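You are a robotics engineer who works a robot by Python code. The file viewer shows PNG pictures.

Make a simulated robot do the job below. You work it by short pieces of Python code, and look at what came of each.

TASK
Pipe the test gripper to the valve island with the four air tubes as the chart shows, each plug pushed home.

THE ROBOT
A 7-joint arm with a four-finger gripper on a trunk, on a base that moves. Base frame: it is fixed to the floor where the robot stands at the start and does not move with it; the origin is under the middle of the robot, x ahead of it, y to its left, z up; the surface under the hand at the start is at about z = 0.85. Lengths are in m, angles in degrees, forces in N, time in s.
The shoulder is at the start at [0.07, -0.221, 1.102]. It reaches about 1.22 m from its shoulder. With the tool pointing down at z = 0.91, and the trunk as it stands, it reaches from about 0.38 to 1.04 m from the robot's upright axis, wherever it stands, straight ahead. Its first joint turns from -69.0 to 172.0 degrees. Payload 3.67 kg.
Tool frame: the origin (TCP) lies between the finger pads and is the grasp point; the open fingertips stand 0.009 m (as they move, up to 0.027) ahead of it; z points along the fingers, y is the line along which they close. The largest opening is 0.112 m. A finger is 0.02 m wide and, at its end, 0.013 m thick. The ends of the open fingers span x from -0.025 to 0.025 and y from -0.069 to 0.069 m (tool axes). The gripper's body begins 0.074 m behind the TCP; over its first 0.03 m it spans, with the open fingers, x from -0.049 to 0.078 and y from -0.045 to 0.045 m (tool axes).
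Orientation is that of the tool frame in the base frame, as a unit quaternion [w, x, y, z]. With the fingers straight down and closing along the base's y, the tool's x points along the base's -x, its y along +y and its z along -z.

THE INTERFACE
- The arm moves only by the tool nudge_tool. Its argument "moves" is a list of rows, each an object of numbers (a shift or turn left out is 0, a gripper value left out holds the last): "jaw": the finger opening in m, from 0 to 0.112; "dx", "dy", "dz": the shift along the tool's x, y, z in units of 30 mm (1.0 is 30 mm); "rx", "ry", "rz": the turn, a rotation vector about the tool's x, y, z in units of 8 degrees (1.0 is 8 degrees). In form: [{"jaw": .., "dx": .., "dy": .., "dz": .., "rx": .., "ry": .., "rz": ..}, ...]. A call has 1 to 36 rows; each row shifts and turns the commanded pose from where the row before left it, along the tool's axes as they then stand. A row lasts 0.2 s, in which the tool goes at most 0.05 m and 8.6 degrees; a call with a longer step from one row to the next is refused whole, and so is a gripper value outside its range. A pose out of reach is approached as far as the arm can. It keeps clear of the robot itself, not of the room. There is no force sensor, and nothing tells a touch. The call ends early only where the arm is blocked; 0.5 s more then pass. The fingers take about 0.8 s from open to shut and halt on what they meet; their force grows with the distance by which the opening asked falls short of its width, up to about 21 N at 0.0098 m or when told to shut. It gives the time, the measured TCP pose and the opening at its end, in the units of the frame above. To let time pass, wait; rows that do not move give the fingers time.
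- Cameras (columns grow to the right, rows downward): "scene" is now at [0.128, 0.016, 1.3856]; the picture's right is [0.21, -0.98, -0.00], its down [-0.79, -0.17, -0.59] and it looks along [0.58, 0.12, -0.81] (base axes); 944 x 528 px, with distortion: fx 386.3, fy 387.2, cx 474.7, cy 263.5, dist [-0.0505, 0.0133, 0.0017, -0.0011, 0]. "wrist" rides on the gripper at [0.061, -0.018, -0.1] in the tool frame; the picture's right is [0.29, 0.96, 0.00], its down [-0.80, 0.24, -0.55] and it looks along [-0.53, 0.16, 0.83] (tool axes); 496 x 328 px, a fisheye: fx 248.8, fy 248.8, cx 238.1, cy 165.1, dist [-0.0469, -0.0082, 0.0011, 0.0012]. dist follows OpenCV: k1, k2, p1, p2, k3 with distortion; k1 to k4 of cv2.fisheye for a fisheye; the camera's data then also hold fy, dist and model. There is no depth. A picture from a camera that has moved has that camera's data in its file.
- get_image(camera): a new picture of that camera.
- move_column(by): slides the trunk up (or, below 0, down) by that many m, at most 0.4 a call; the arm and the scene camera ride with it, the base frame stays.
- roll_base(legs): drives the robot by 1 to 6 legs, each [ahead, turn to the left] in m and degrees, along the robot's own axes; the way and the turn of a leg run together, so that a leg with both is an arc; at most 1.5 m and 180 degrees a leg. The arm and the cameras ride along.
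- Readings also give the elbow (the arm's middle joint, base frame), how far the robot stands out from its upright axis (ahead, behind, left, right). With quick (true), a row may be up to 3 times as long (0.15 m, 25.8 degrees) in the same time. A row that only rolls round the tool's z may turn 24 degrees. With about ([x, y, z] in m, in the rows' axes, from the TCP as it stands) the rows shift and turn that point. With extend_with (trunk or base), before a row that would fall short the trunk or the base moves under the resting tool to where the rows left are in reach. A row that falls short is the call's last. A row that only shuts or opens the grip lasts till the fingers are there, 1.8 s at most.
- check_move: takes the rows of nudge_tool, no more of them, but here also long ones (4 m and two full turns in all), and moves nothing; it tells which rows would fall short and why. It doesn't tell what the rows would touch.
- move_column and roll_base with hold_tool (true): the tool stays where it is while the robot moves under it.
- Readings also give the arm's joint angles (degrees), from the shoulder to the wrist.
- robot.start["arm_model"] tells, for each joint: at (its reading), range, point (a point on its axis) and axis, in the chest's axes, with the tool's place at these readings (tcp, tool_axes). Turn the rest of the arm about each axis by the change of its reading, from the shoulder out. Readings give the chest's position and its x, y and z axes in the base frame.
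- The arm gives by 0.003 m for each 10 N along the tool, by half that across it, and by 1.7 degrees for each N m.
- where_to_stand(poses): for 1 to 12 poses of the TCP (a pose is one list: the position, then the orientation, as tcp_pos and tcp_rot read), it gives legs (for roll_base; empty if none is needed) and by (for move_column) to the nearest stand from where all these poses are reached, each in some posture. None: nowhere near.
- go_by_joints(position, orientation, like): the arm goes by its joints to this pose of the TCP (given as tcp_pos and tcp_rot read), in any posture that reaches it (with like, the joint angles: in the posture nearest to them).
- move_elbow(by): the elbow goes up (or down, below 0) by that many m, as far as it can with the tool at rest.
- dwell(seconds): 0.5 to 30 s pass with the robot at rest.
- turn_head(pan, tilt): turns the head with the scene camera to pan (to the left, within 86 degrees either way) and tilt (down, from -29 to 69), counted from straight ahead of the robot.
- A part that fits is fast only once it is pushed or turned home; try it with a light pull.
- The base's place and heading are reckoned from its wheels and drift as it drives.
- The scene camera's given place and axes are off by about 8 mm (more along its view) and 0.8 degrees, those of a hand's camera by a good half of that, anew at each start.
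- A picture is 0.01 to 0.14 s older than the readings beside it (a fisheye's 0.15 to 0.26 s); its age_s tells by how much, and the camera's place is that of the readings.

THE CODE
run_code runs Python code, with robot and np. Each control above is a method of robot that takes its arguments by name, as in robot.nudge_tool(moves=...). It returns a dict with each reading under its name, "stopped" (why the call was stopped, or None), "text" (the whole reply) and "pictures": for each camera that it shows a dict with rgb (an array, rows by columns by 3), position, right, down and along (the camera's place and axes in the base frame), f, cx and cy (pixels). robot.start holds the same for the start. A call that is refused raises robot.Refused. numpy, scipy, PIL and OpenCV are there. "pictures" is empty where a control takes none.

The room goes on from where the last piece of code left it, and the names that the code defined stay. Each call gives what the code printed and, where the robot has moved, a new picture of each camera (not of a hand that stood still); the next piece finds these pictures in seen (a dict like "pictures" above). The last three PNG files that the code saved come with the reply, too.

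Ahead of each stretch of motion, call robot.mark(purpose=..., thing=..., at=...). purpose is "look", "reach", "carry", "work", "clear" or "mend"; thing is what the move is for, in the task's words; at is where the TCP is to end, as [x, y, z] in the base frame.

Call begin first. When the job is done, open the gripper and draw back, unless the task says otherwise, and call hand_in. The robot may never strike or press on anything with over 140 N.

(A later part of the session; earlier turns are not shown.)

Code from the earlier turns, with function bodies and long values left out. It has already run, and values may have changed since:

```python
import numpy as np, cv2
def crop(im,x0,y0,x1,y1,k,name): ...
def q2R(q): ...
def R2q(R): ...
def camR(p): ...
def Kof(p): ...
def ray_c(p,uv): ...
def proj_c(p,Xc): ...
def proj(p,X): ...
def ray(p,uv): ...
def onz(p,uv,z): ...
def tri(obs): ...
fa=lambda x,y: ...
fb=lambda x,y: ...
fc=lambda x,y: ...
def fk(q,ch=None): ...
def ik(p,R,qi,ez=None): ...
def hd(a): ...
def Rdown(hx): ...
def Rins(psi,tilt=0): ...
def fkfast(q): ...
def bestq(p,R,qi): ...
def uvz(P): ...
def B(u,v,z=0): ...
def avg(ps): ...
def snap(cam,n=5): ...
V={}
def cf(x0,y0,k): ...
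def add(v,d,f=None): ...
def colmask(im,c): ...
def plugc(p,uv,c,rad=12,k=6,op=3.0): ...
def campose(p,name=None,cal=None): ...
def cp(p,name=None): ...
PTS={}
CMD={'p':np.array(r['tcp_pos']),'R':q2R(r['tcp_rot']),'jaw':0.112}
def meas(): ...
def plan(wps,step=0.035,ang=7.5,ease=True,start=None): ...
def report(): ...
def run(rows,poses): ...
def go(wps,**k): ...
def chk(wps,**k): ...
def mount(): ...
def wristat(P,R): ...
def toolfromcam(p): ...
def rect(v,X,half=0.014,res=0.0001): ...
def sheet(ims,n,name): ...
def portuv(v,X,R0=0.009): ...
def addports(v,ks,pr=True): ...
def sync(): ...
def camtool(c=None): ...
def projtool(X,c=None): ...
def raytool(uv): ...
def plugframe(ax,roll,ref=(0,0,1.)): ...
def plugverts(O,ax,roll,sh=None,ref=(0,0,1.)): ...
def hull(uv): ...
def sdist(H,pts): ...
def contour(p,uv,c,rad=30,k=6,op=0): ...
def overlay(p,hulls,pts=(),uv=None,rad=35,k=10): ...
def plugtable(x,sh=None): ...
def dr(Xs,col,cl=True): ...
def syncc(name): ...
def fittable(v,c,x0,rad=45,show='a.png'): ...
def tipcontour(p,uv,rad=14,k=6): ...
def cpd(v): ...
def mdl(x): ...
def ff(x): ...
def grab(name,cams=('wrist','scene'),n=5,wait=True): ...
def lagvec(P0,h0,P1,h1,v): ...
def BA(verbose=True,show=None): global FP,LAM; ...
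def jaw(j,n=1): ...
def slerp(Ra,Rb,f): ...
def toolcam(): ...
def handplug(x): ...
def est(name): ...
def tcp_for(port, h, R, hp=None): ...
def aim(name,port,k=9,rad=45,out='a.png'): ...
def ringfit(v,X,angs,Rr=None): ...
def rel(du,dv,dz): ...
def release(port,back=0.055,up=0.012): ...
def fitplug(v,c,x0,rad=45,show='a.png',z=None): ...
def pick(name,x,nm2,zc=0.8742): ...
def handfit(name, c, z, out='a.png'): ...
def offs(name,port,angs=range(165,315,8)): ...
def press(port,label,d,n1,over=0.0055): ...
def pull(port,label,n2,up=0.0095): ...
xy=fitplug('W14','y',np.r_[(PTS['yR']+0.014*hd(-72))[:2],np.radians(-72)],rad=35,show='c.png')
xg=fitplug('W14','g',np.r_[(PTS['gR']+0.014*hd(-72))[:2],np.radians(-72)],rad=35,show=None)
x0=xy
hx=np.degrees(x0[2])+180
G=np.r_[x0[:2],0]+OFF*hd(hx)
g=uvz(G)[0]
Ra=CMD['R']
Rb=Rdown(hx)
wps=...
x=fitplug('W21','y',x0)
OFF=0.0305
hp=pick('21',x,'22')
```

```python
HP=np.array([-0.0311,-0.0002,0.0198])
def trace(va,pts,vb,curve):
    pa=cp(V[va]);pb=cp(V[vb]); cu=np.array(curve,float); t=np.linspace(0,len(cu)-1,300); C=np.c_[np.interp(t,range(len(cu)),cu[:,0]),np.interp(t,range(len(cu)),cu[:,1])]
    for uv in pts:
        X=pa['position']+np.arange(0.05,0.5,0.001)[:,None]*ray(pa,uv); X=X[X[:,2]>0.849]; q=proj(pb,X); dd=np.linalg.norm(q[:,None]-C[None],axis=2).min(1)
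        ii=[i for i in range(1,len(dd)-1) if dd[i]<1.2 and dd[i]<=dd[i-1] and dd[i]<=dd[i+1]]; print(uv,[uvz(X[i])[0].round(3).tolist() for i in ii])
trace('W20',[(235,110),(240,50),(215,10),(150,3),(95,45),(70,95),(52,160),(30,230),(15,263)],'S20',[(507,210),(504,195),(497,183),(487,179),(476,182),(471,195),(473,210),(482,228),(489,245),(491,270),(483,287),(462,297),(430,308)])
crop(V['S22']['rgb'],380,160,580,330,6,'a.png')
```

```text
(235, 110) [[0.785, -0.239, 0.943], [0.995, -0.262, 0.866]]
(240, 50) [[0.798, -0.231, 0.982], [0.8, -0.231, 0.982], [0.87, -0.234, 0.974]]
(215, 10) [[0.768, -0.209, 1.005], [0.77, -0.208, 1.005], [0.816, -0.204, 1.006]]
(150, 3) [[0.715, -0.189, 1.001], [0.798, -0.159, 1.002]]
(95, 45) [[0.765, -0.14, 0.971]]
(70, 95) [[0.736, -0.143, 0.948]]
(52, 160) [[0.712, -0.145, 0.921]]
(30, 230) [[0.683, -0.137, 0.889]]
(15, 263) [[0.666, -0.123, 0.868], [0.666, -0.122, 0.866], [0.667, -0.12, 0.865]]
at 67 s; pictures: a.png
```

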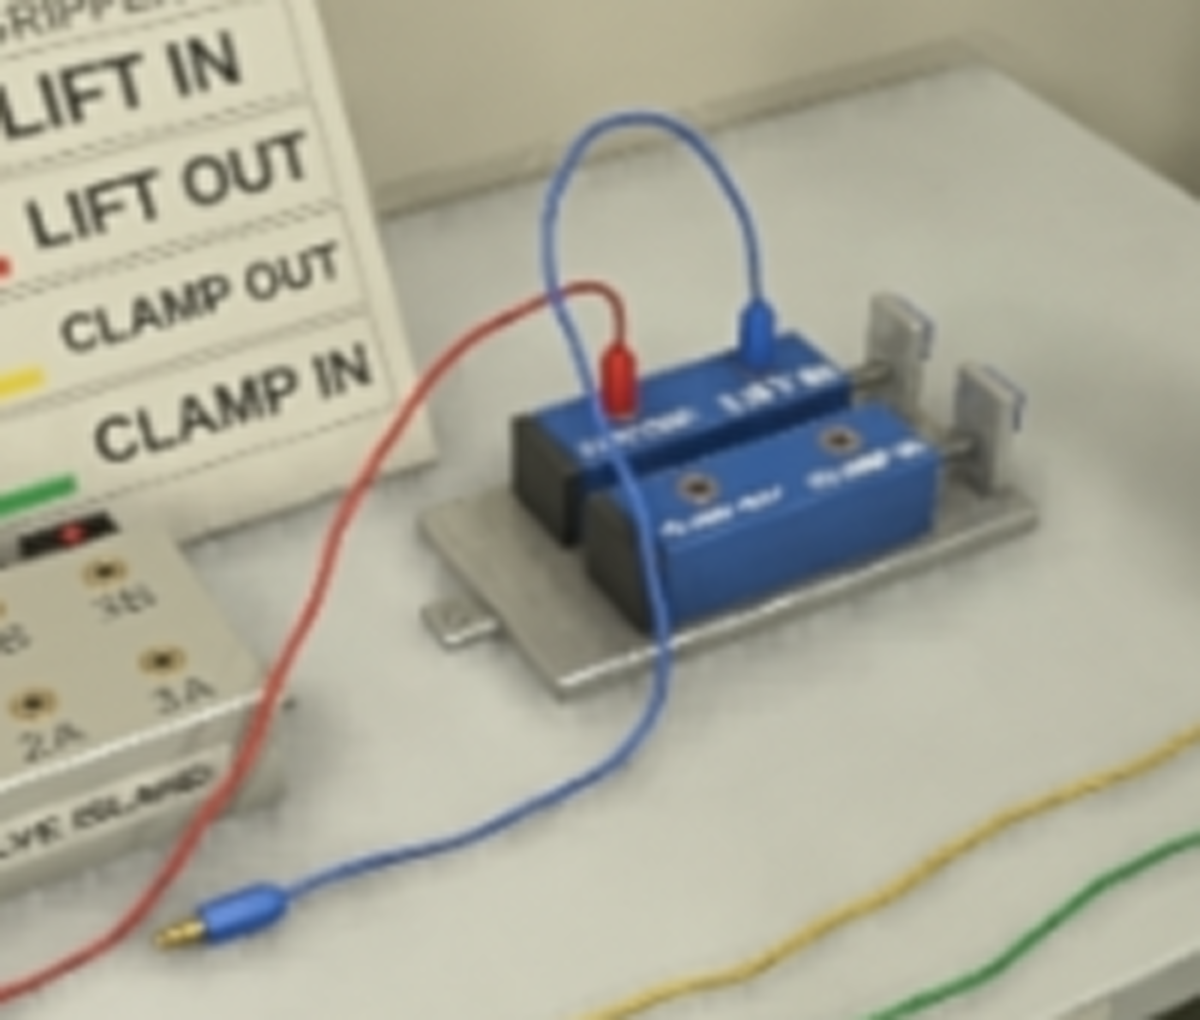

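```python
def carry(port,label,name,psi,mids,h=0.023):
    Ra=CMD['R'];Rb=Rins(psi); c=uvz(CMD['p'])[0]; H=tcp_for(port,h,Rb)+ADJ
    wps=[(B(c[0]+0.002,c[1],0.915),slerp(Ra,Rb,0.03))]+[(B(*m[:3]),slerp(Ra,Rb,m[3])) for m in mids]+[(H+[0,0,0.02],Rb),(H,Rb)]
    rows,poses=plan(wps); t=robot.check_move(moves=rows[:36])['text']; print(len(rows),t)
    if 'every row is in reach' not in t: return None
    robot.mark(purpose='carry',thing=label,at=list(tcp_for(port,0.016,Rb)))
    go(wps); grab(name); aim(name,port); return offs(name,port)
ADJ=B(0,0.001,0)
d=carry('CO','yellow tube, plug to CLAMP OUT','23',28,[(0.59,-0.35,1.01,0.45),(0.68,-0.21,1.015,0.92)])
crop(V['S23']['rgb'],380,150,700,370,4,'b.png')
```

```text
19 every row is in reach
t 71.6 stopped None tcp [0.7293 0.048  0.954 ] uvz [ 0.7084 -0.1797  0.954 ] err mm [-0.2  0.1 -0.7] rot err [ 0.2  -0.12  0.15] open 0.0149
  q [123.9, 50.3, 26.6, 119.5, 133.6, -48.9, -29.5] elbow uvz [ 0.185  -0.4217  1.266 ] chest [-0.0818, 0.2564, 1.1017]
shoulder-port by readings (u,v,z) mm [-0.   0.7 22.1] axis lean deg [-0.13 -0.09]
shoulder - ring by camera [ 0.53  1.24 21.94] by readings [-0.03  0.67 22.14] n 19 res 0.07
at 72 s; pictures: scene, wrist, a.png, b.png
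```

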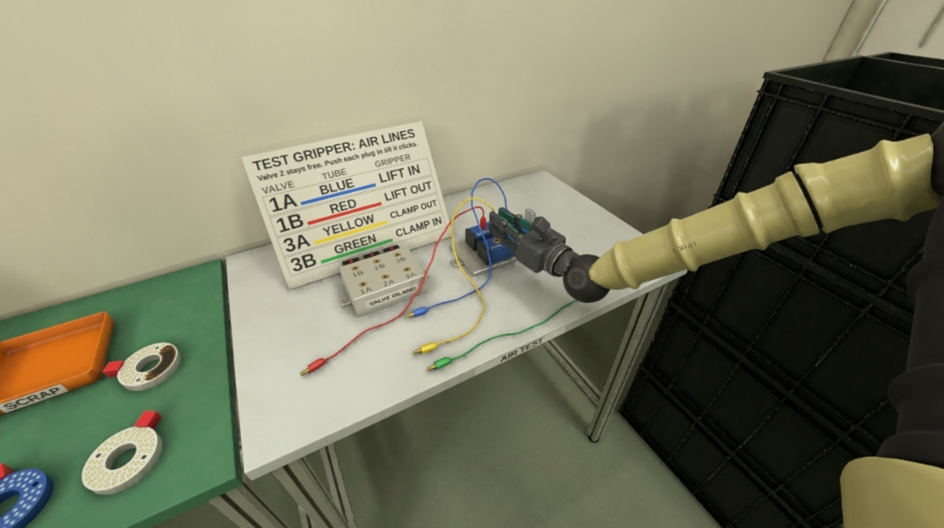

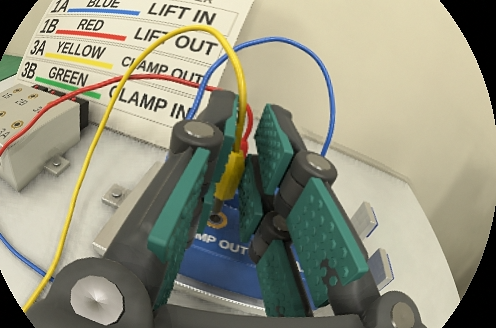

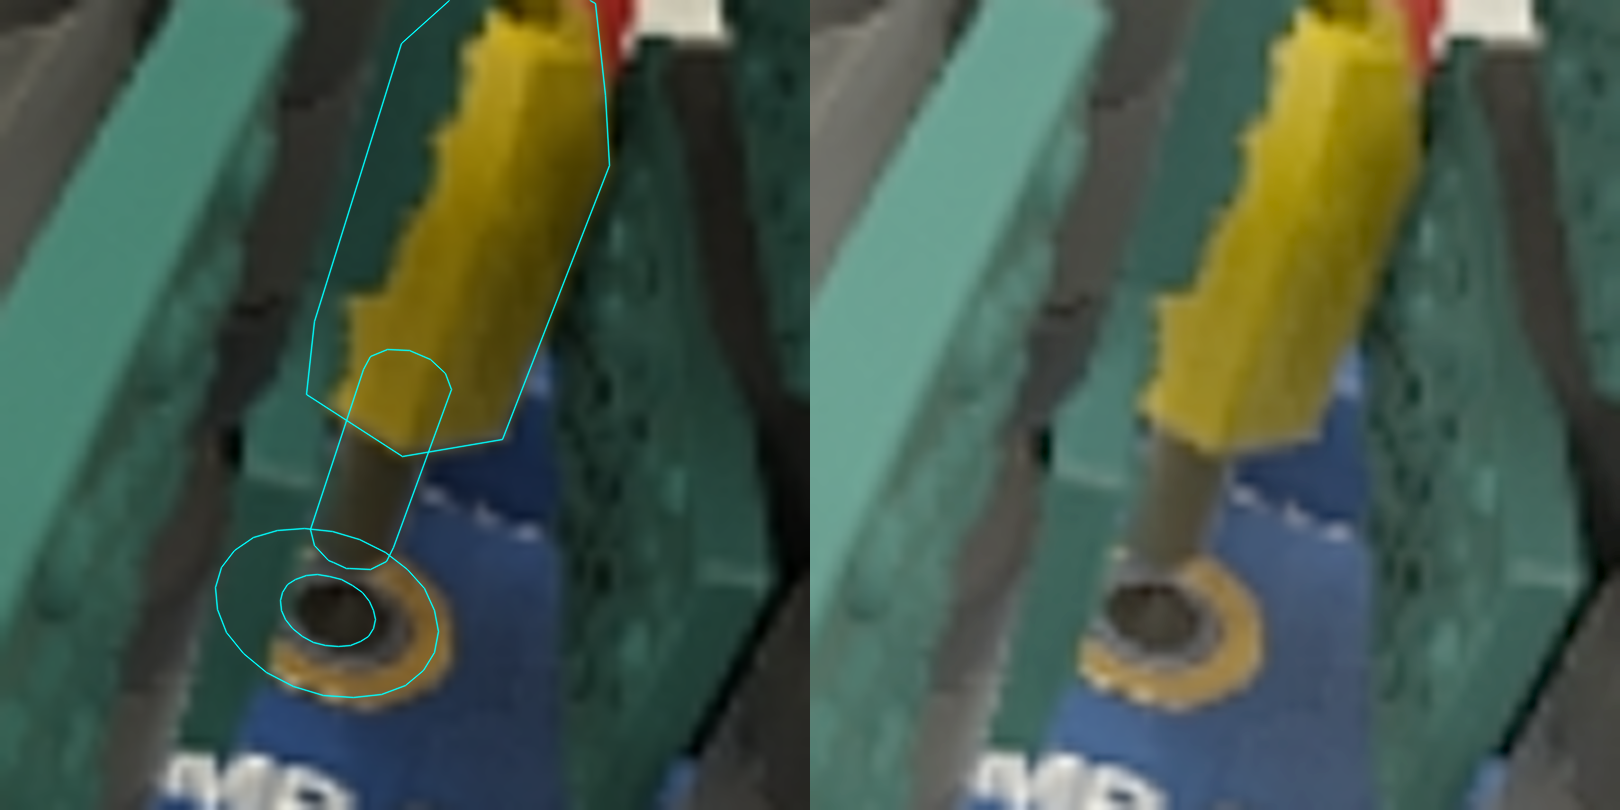

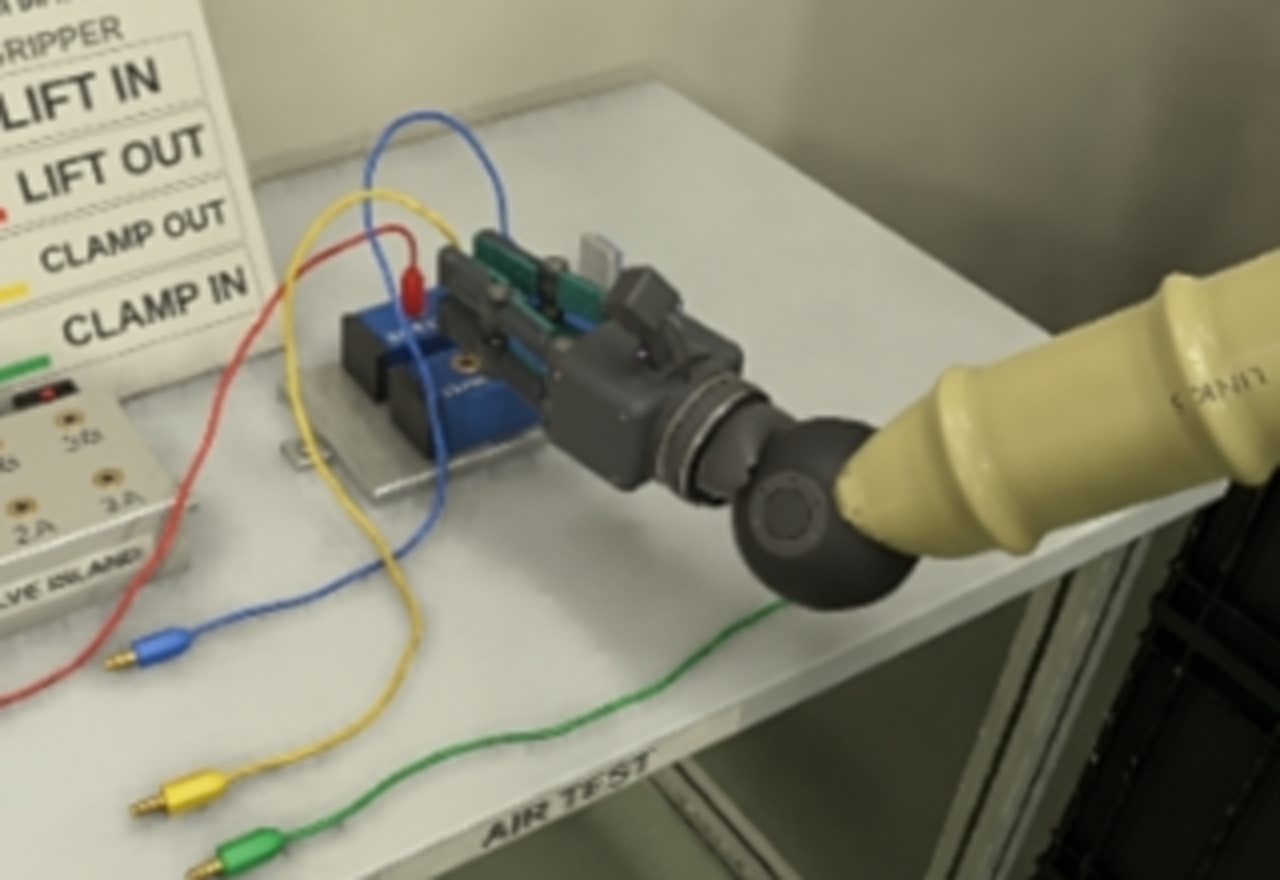

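```python
d[1]-=0.0003
def seat(port,label,d,n1,n2):
    press(port,label,d,n1); P,R=est(n1); gap=(P+R@HP-PTS[port])[2]
    if gap<0.0012: pull(port,label,n2)
seat('CO','yellow tube in CLAMP OUT',d,'24','25')
```

```text
t 73.9 stopped None tcp [0.7293 0.0472 0.9319] uvz [ 0.7082 -0.1805  0.9319] err mm [-0.2  0.3  4.7] rot err [-0.06 -0.77 -0.1 ] open 0.0149
  q [120.9, 49.7, 26.9, 118.5, 132.0, -51.2, -29.4] elbow uvz [ 0.2    -0.4215  1.2527] chest [-0.0823, 0.2561, 1.1017]
shoulder-port by readings (u,v,z) mm [0.3 0.8 0.4] axis lean deg [-0.66  0.3 ]
t 75.1 stopped None tcp [0.7294 0.0477 0.9314] uvz [ 0.7084 -0.18    0.9314] err mm [-0.1  0.8 -5.3] rot err [-0.2   0.12  0.15] open 0.0149
  q [121.7, 49.7, 26.6, 118.7, 132.8, -50.1, -29.4] elbow uvz [ 0.196  -0.4239  1.2593] chest [-0.0813, 0.2573, 1.1008]
shoulder-port by readings (u,v,z) mm [-0.4  0.9  0.1] axis lean deg [0.48 0.18]
at 76 s; pictures: scene, wrist, a.png, b.png
```

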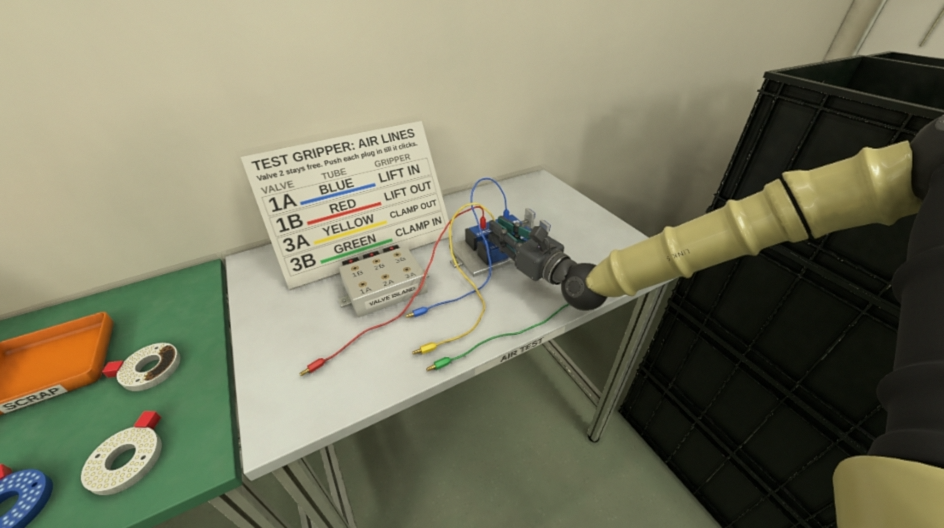

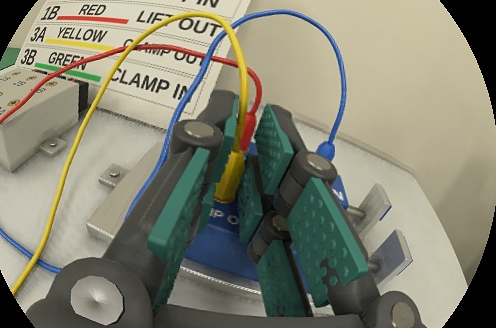

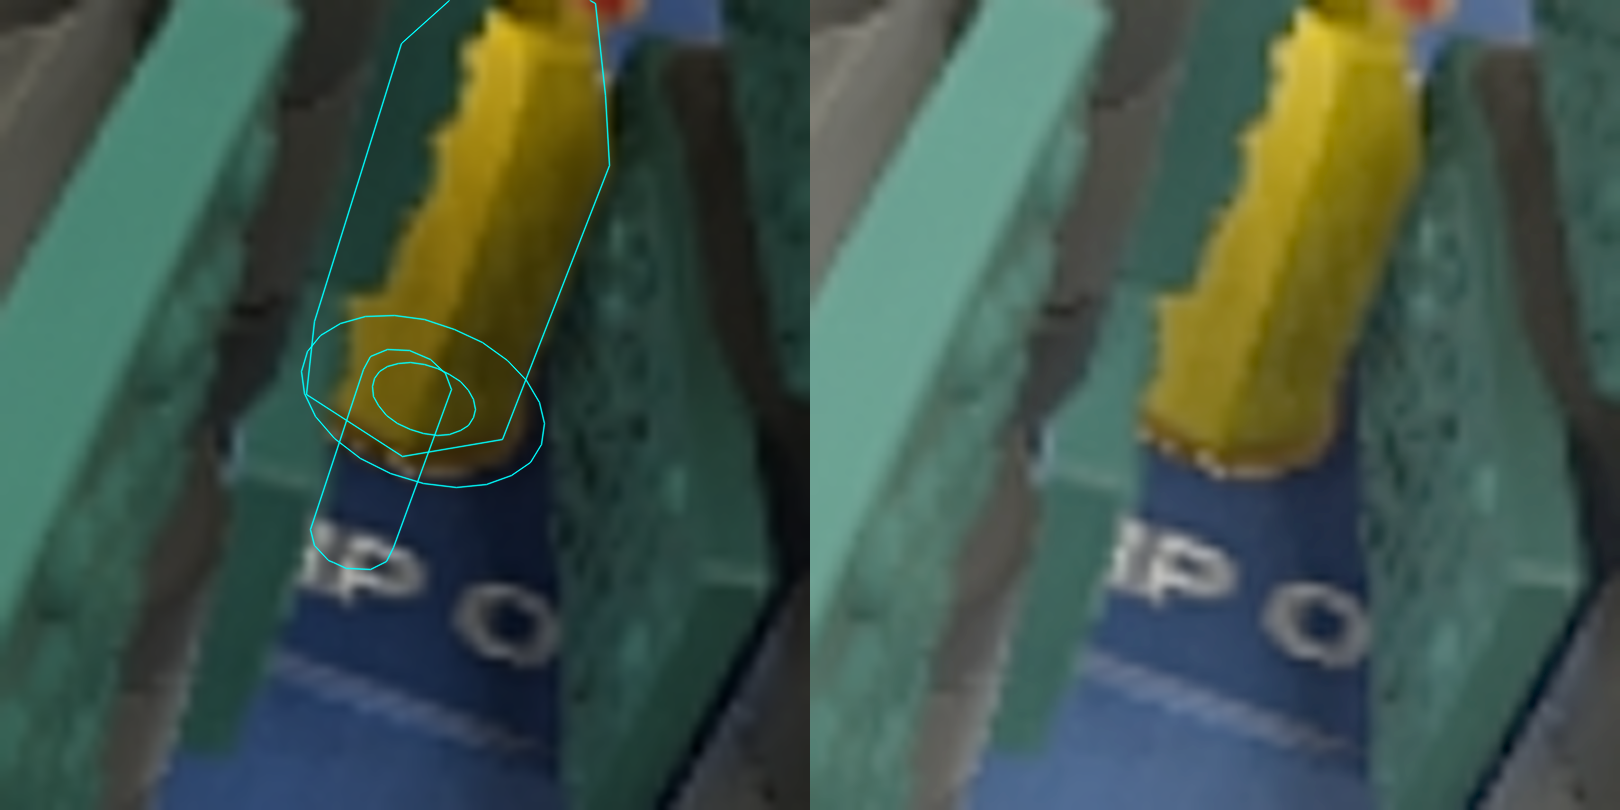

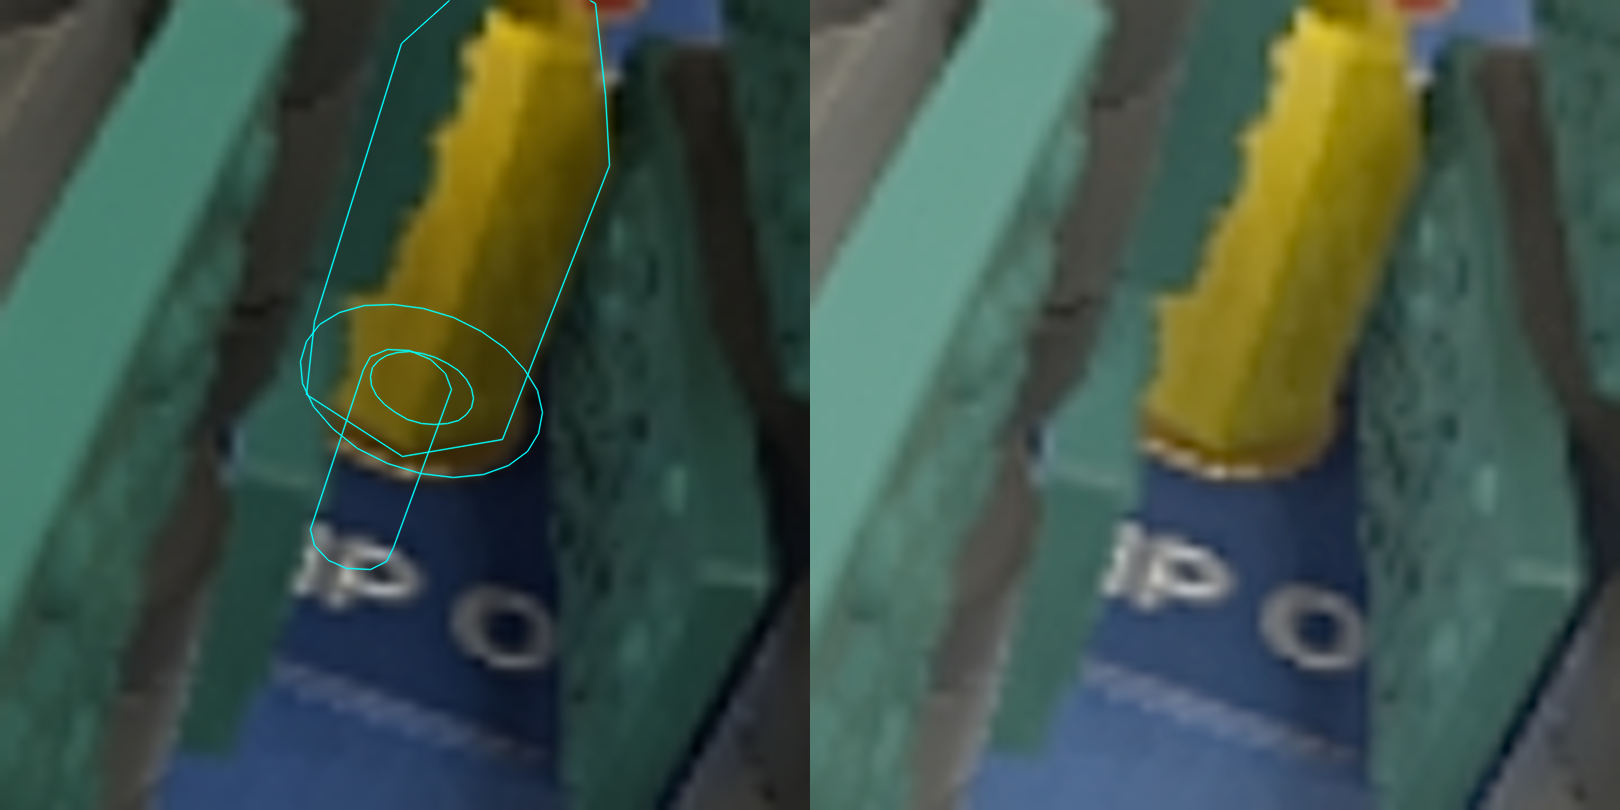

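```python
def leave(port,label,x0,mids,name,c,op=0.030,zpre=0.897):
    R=CMD['R']; z=R[:,2].copy(); z[2]=0; z/=np.linalg.norm(z); P=CMD['p']+[0,0,-0.003]
    hx=np.degrees(x0[2])+180; G=np.r_[x0[:2],0]+OFF*hd(hx); Rb=Rdown(hx); d=R.T@(P-CMD['p'])/0.03
    rows=[dict(dx=float(d[0]),dy=float(d[1]),dz=float(d[2]),jaw=op),{},{}]; poses=[(P,R,op)]*3
    r2,p2=plan([(P-z*0.022+[0,0,0.002],R),(P-z*0.045+[0,0,0.010],R)],step=0.02,ease=False,start=dict(p=P,R=R,jaw=op))
    wps=[(B(*m[:3]),slerp(R,Rb,m[3])) for m in mids]+[(G+[0,0,zpre+0.028],slerp(R,Rb,0.98)),(G+[0,0,zpre],Rb)]
    r3,p3=plan(wps,start=dict(p=p2[-1][0],R=R,jaw=op))
    t=robot.check_move(moves=rows+r2+r3)['text']; print(len(rows+r2+r3),t)
    if 'every row is in reach' not in t: return None
    robot.mark(purpose='clear',thing='plug in '+port,at=list(p2[-1][0])); run(rows+r2,poses+p2)
    robot.mark(purpose='reach',thing=label,at=list(G+[0,0,0.876])); run(r3,p3)
    grab(name); return fitplug('W'+name,c,x0)
OFF=0.030
x=leave('CLAMP OUT','green tube, right plug',xg,[(0.615,-0.27,0.965,0.25),(0.535,-0.41,0.955,0.8)],'26','g')
```

```text
23 every row is in reach
t 77.9 stopped None tcp [0.691  0.0246 0.9436] uvz [ 0.6648 -0.1901  0.9436] err mm [ 1.2 -1.2 -0.1] rot err [ 0.24 -0.28  0.15] open 0.0297
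  q [125.7, 55.0, 23.6, 123.6, 130.7, -49.3, -31.1] elbow uvz [ 0.1458 -0.4384  1.2537] chest [-0.0822, 0.2569, 1.0989]
t 82.9 stopped None tcp [ 0.638  -0.2707  0.8969] uvz [ 0.5231 -0.4546  0.8969] err mm [ 0.1  0.  -0.1] rot err [-0.23 -0.12  0.25] open 0.0297
  q [137.8, 11.0, -26.8, 97.4, 15.3, -41.2, 33.0] elbow uvz [ 0.3226 -0.1796  1.4547] chest [-0.0822, 0.2562, 1.1026]
shoulder [ 0.6464 -0.2994] uv [ 0.5223 -0.4845] heading -71.8 roll 24.0
at 83 s; pictures: scene, wrist, a.png
```

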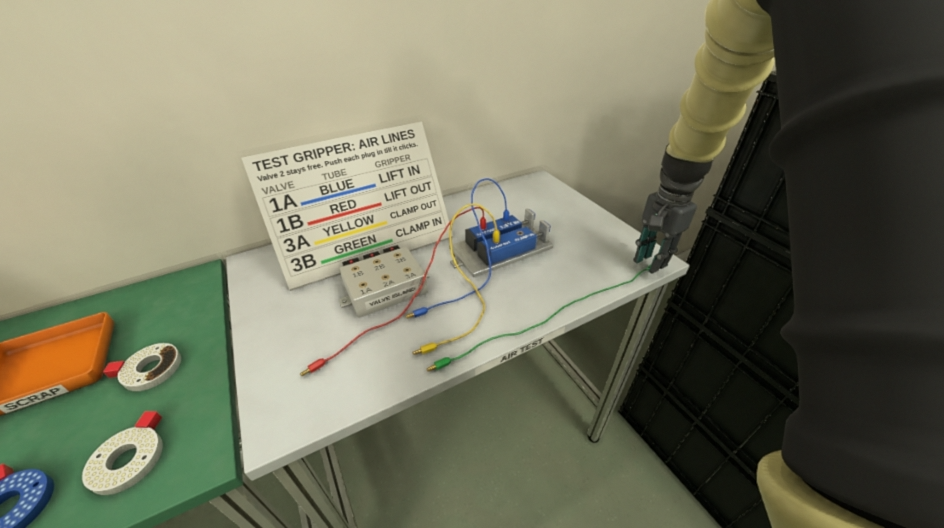

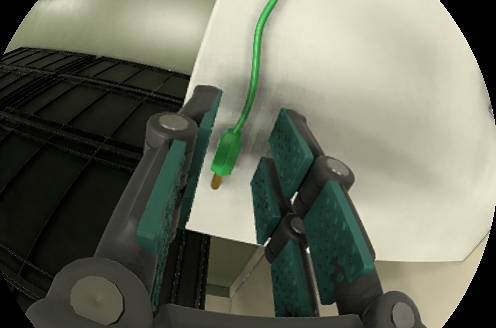

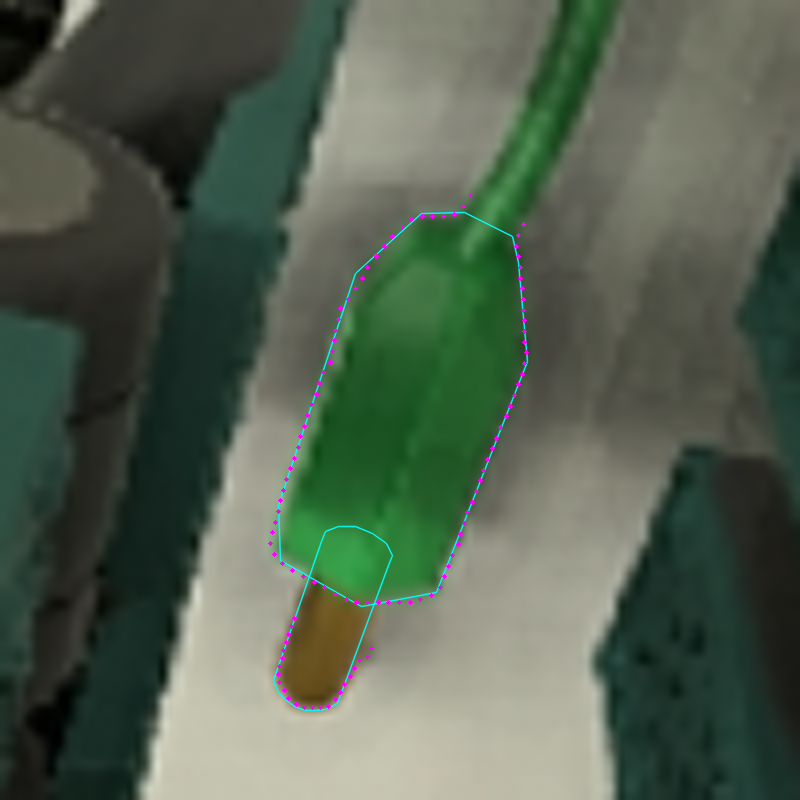

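```python
hp=pick('26',x,'27'); HP=handfit('27','g',hp[2])
```

```text
shift mm [-1.3 -0.4]
t 84.4 stopped None tcp [ 0.6382 -0.2703  0.8772] uvz [ 0.5234 -0.4543  0.8772] err mm [1.1 0.6 3. ] rot err [ 0.07  0.09 -0.05] open 0.0297
  q [136.4, 11.6, -26.4, 97.6, 16.1, -39.7, 33.8] elbow uvz [ 0.326  -0.1813  1.4457] chest [-0.0834, 0.2567, 1.1026]
t 85.4 stopped None tcp [ 0.638  -0.2698  0.8765] uvz [ 0.5234 -0.4537  0.8765] err mm [0.9 1.1 2.3] rot err [ 0.    0.   -0.05] open 0.0145
  q [136.3, 11.6, -26.4, 97.6, 16.1, -39.6, 33.8] elbow uvz [ 0.326  -0.1813  1.4457] chest [-0.0832, 0.2566, 1.1025]
expected shoulder in tool [-0.0311 -0.0003  0.0199]
held [-0.0309  0.0003  0.035   0.5964]
at 86 s; pictures: scene, wrist, a.png
```

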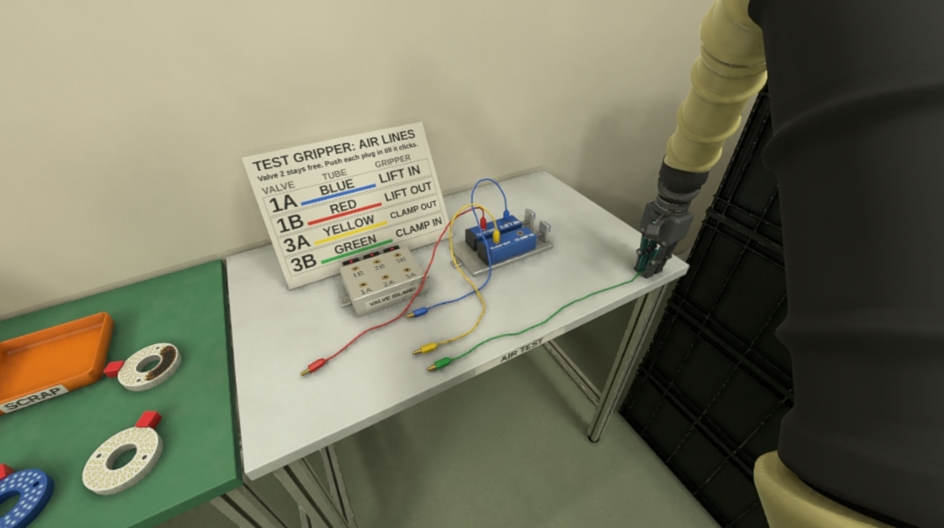

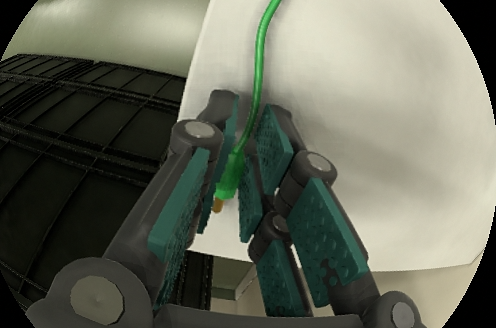

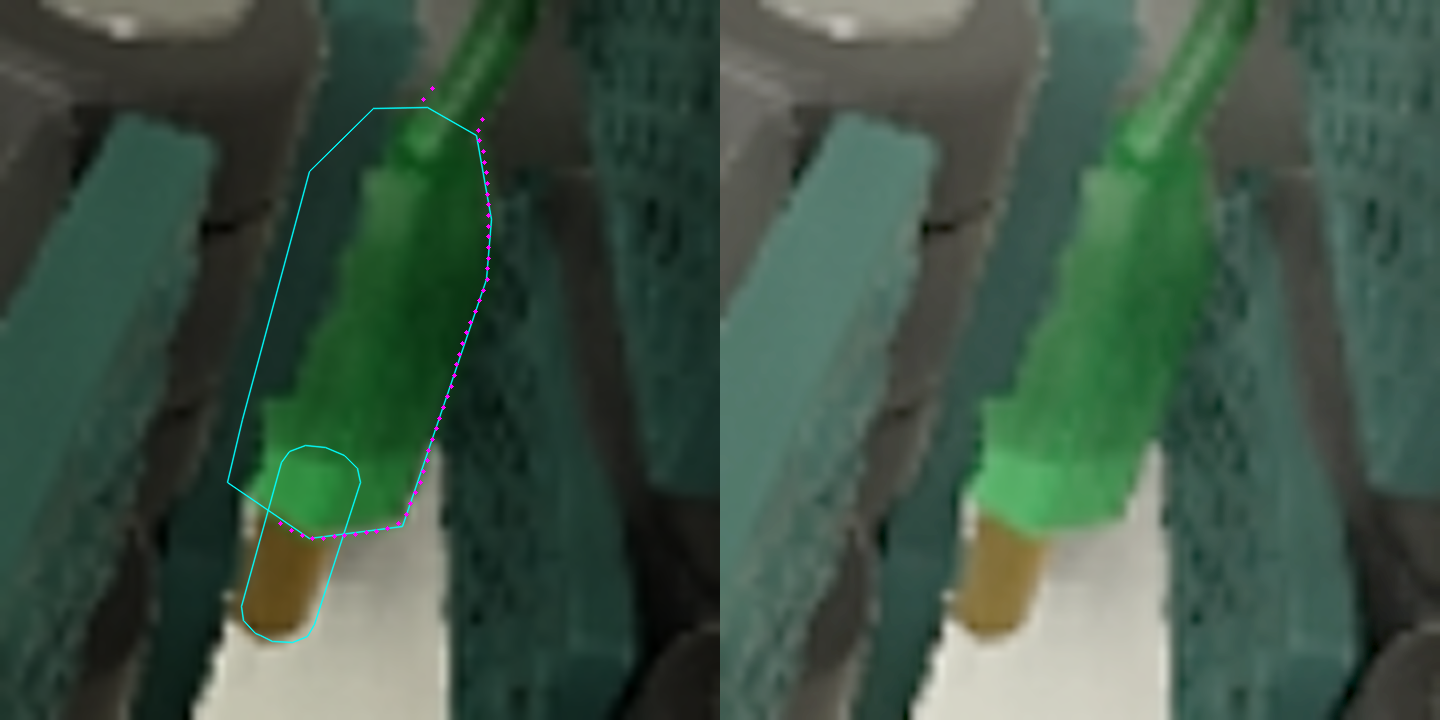

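```python
HP=np.array([-0.0306,0.0,0.0199]); ADJ=B(0,0.0003,0)
d=carry('CI','green tube, plug to CLAMP IN','28',18,[(0.565,-0.38,1.01,0.45),(0.675,-0.26,1.015,0.92)])
crop(V['S28']['rgb'],380,150,700,390,4,'b.png')
```

```text
19 every row is in reach
t 91.5 stopped None tcp [ 0.7484 -0.0093  0.9559] uvz [ 0.7089 -0.2401  0.9559] err mm [0.5 1.  1.8] rot err [ 0.01 -0.08 -0.1 ] open 0.0145
  q [77.1, 68.7, 87.4, 118.5, -26.4, 35.9, 108.3] elbow uvz [ 0.0773 -0.475   1.0514] chest [-0.082, 0.2575, 1.1013]
shoulder-port by readings (u,v,z) mm [ 1.5  0.9 25.1] axis lean deg [-0.1   0.07]
shoulder - ring by camera [ 0.87  0.95 25.23] by readings [ 1.48  0.92 25.11] n 19 res 0.07
at 92 s; pictures: scene, wrist, a.png, b.png
```

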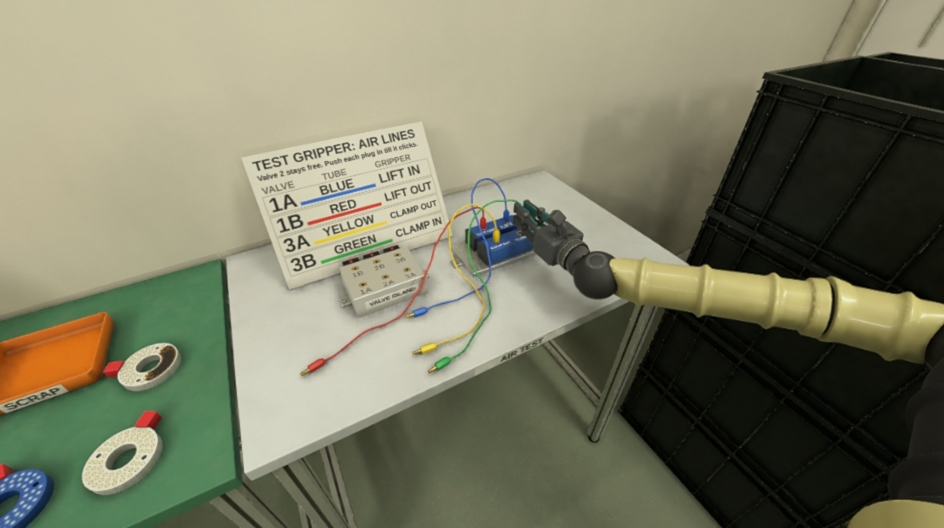

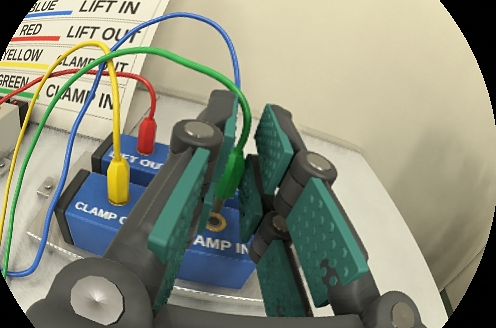

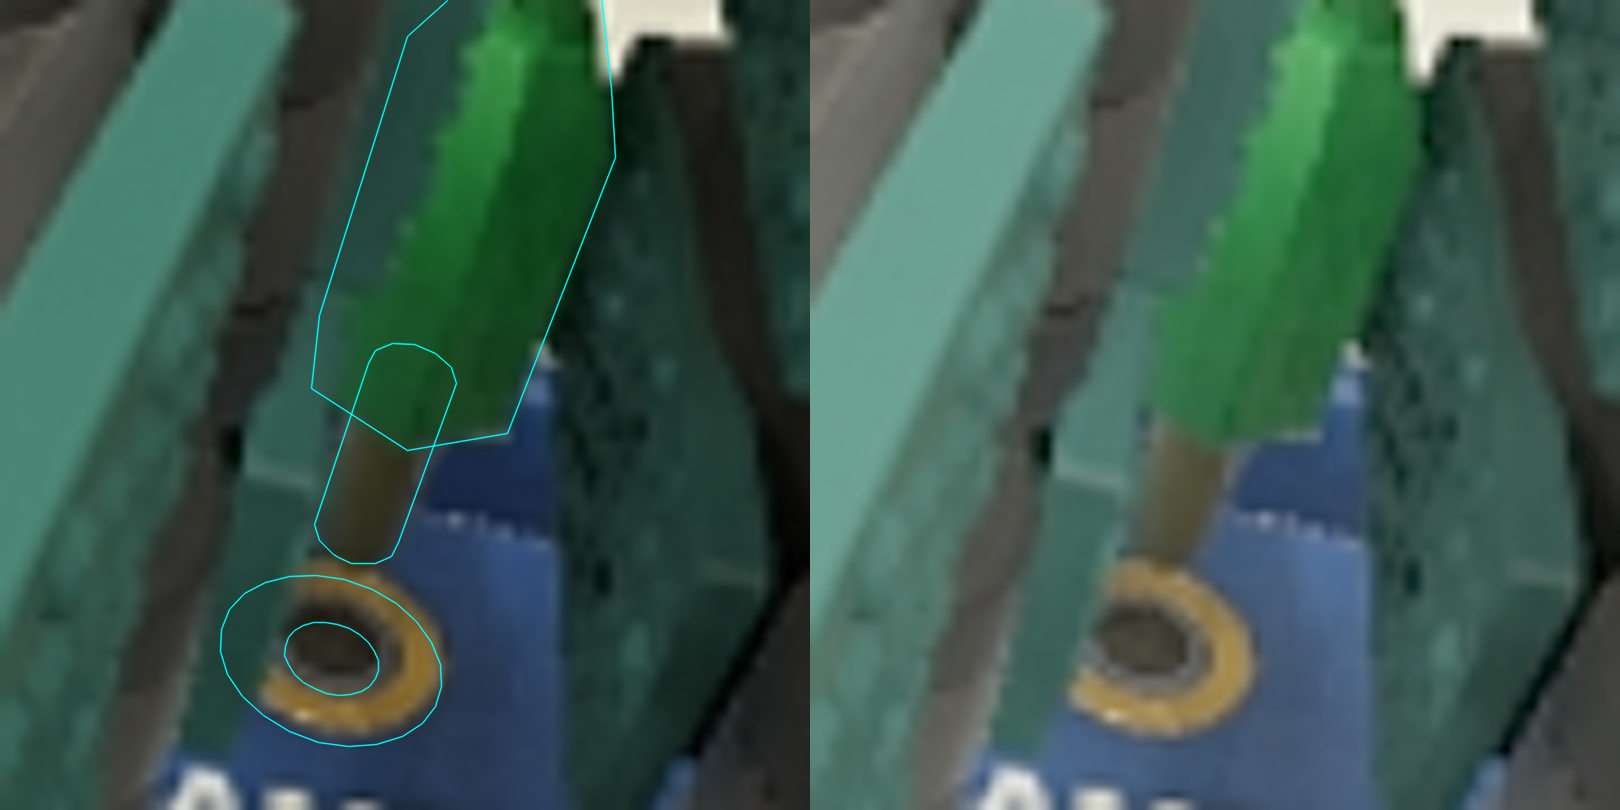

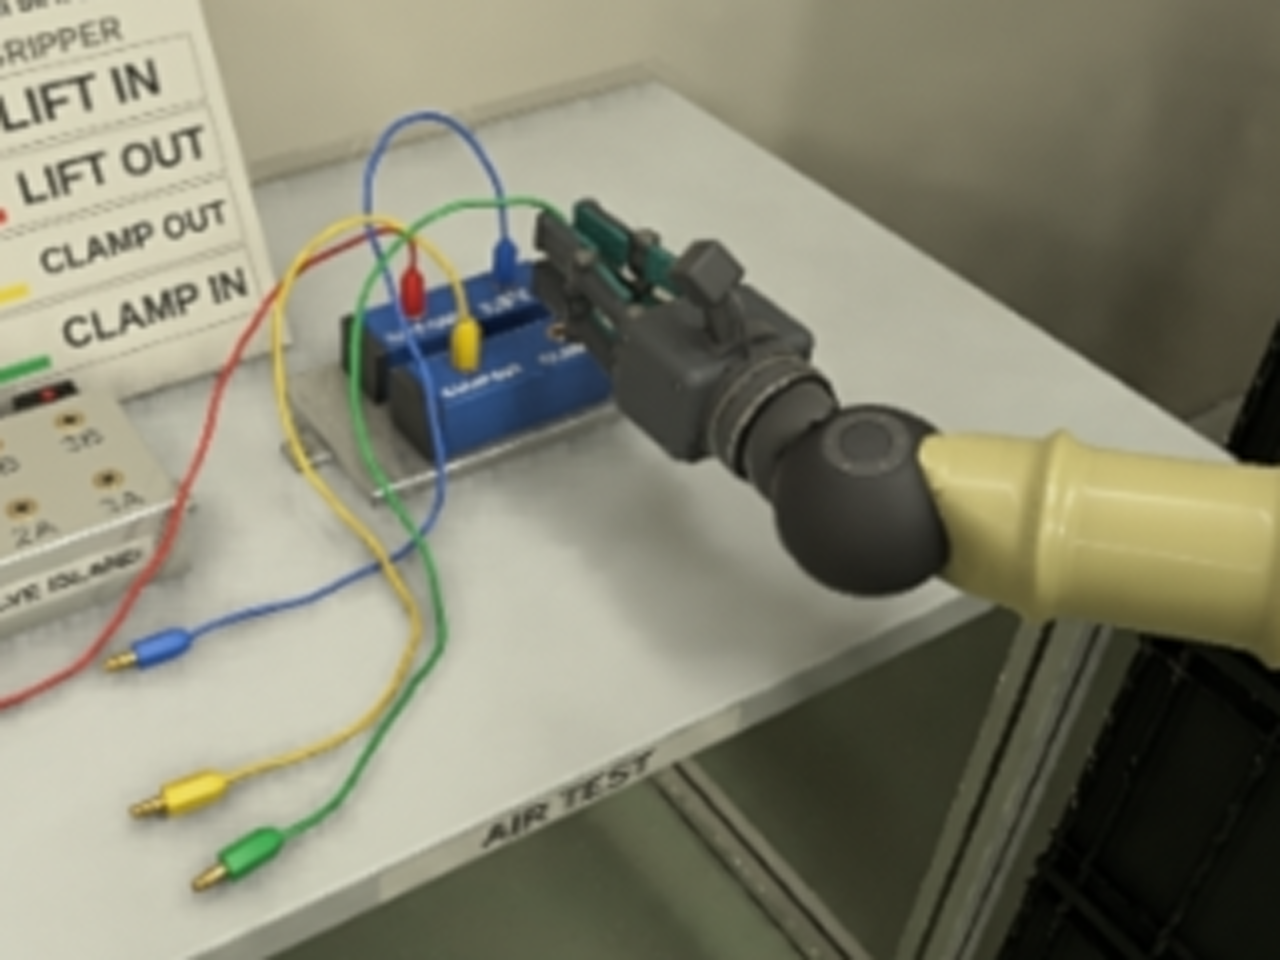

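```python
d[0]=0.0013
seat('CI','green tube in CLAMP IN',d,'29','30')
crop(V['S30']['rgb'],280,170,540,400,5,'c.png')
```

```text
t 93.7 stopped None tcp [ 0.7478 -0.011   0.9306] uvz [ 0.7078 -0.2415  0.9306] err mm [0.4 0.5 7.1] rot err [ 0.54 -0.82 -0.18] open 0.0145
  q [74.0, 68.2, 87.8, 117.3, -32.1, 36.4, 112.5] elbow uvz [ 0.0783 -0.4771  1.0372] chest [-0.0827, 0.2573, 1.1016]
shoulder-port by readings (u,v,z) mm [ 0.7 -0.3  0.8] axis lean deg [-0.8 -0.2]
t 95.0 stopped None tcp [ 0.7476 -0.0106  0.931 ] uvz [ 0.7077 -0.2411  0.931 ] err mm [ 0.2  0.9 -2. ] rot err [0.16 0.03 0.07] open 0.0145
  q [74.8, 68.4, 87.4, 117.6, -30.4, 36.1, 111.4] elbow uvz [ 0.0806 -0.4735  1.0425] chest [-0.081, 0.2555, 1.1016]
shoulder-port by readings (u,v,z) mm [-0.2  0.9 -0.1] axis lean deg [-0.01 -0.4 ]
at 96 s; pictures: scene, wrist, a.png, b.png, c.png
```

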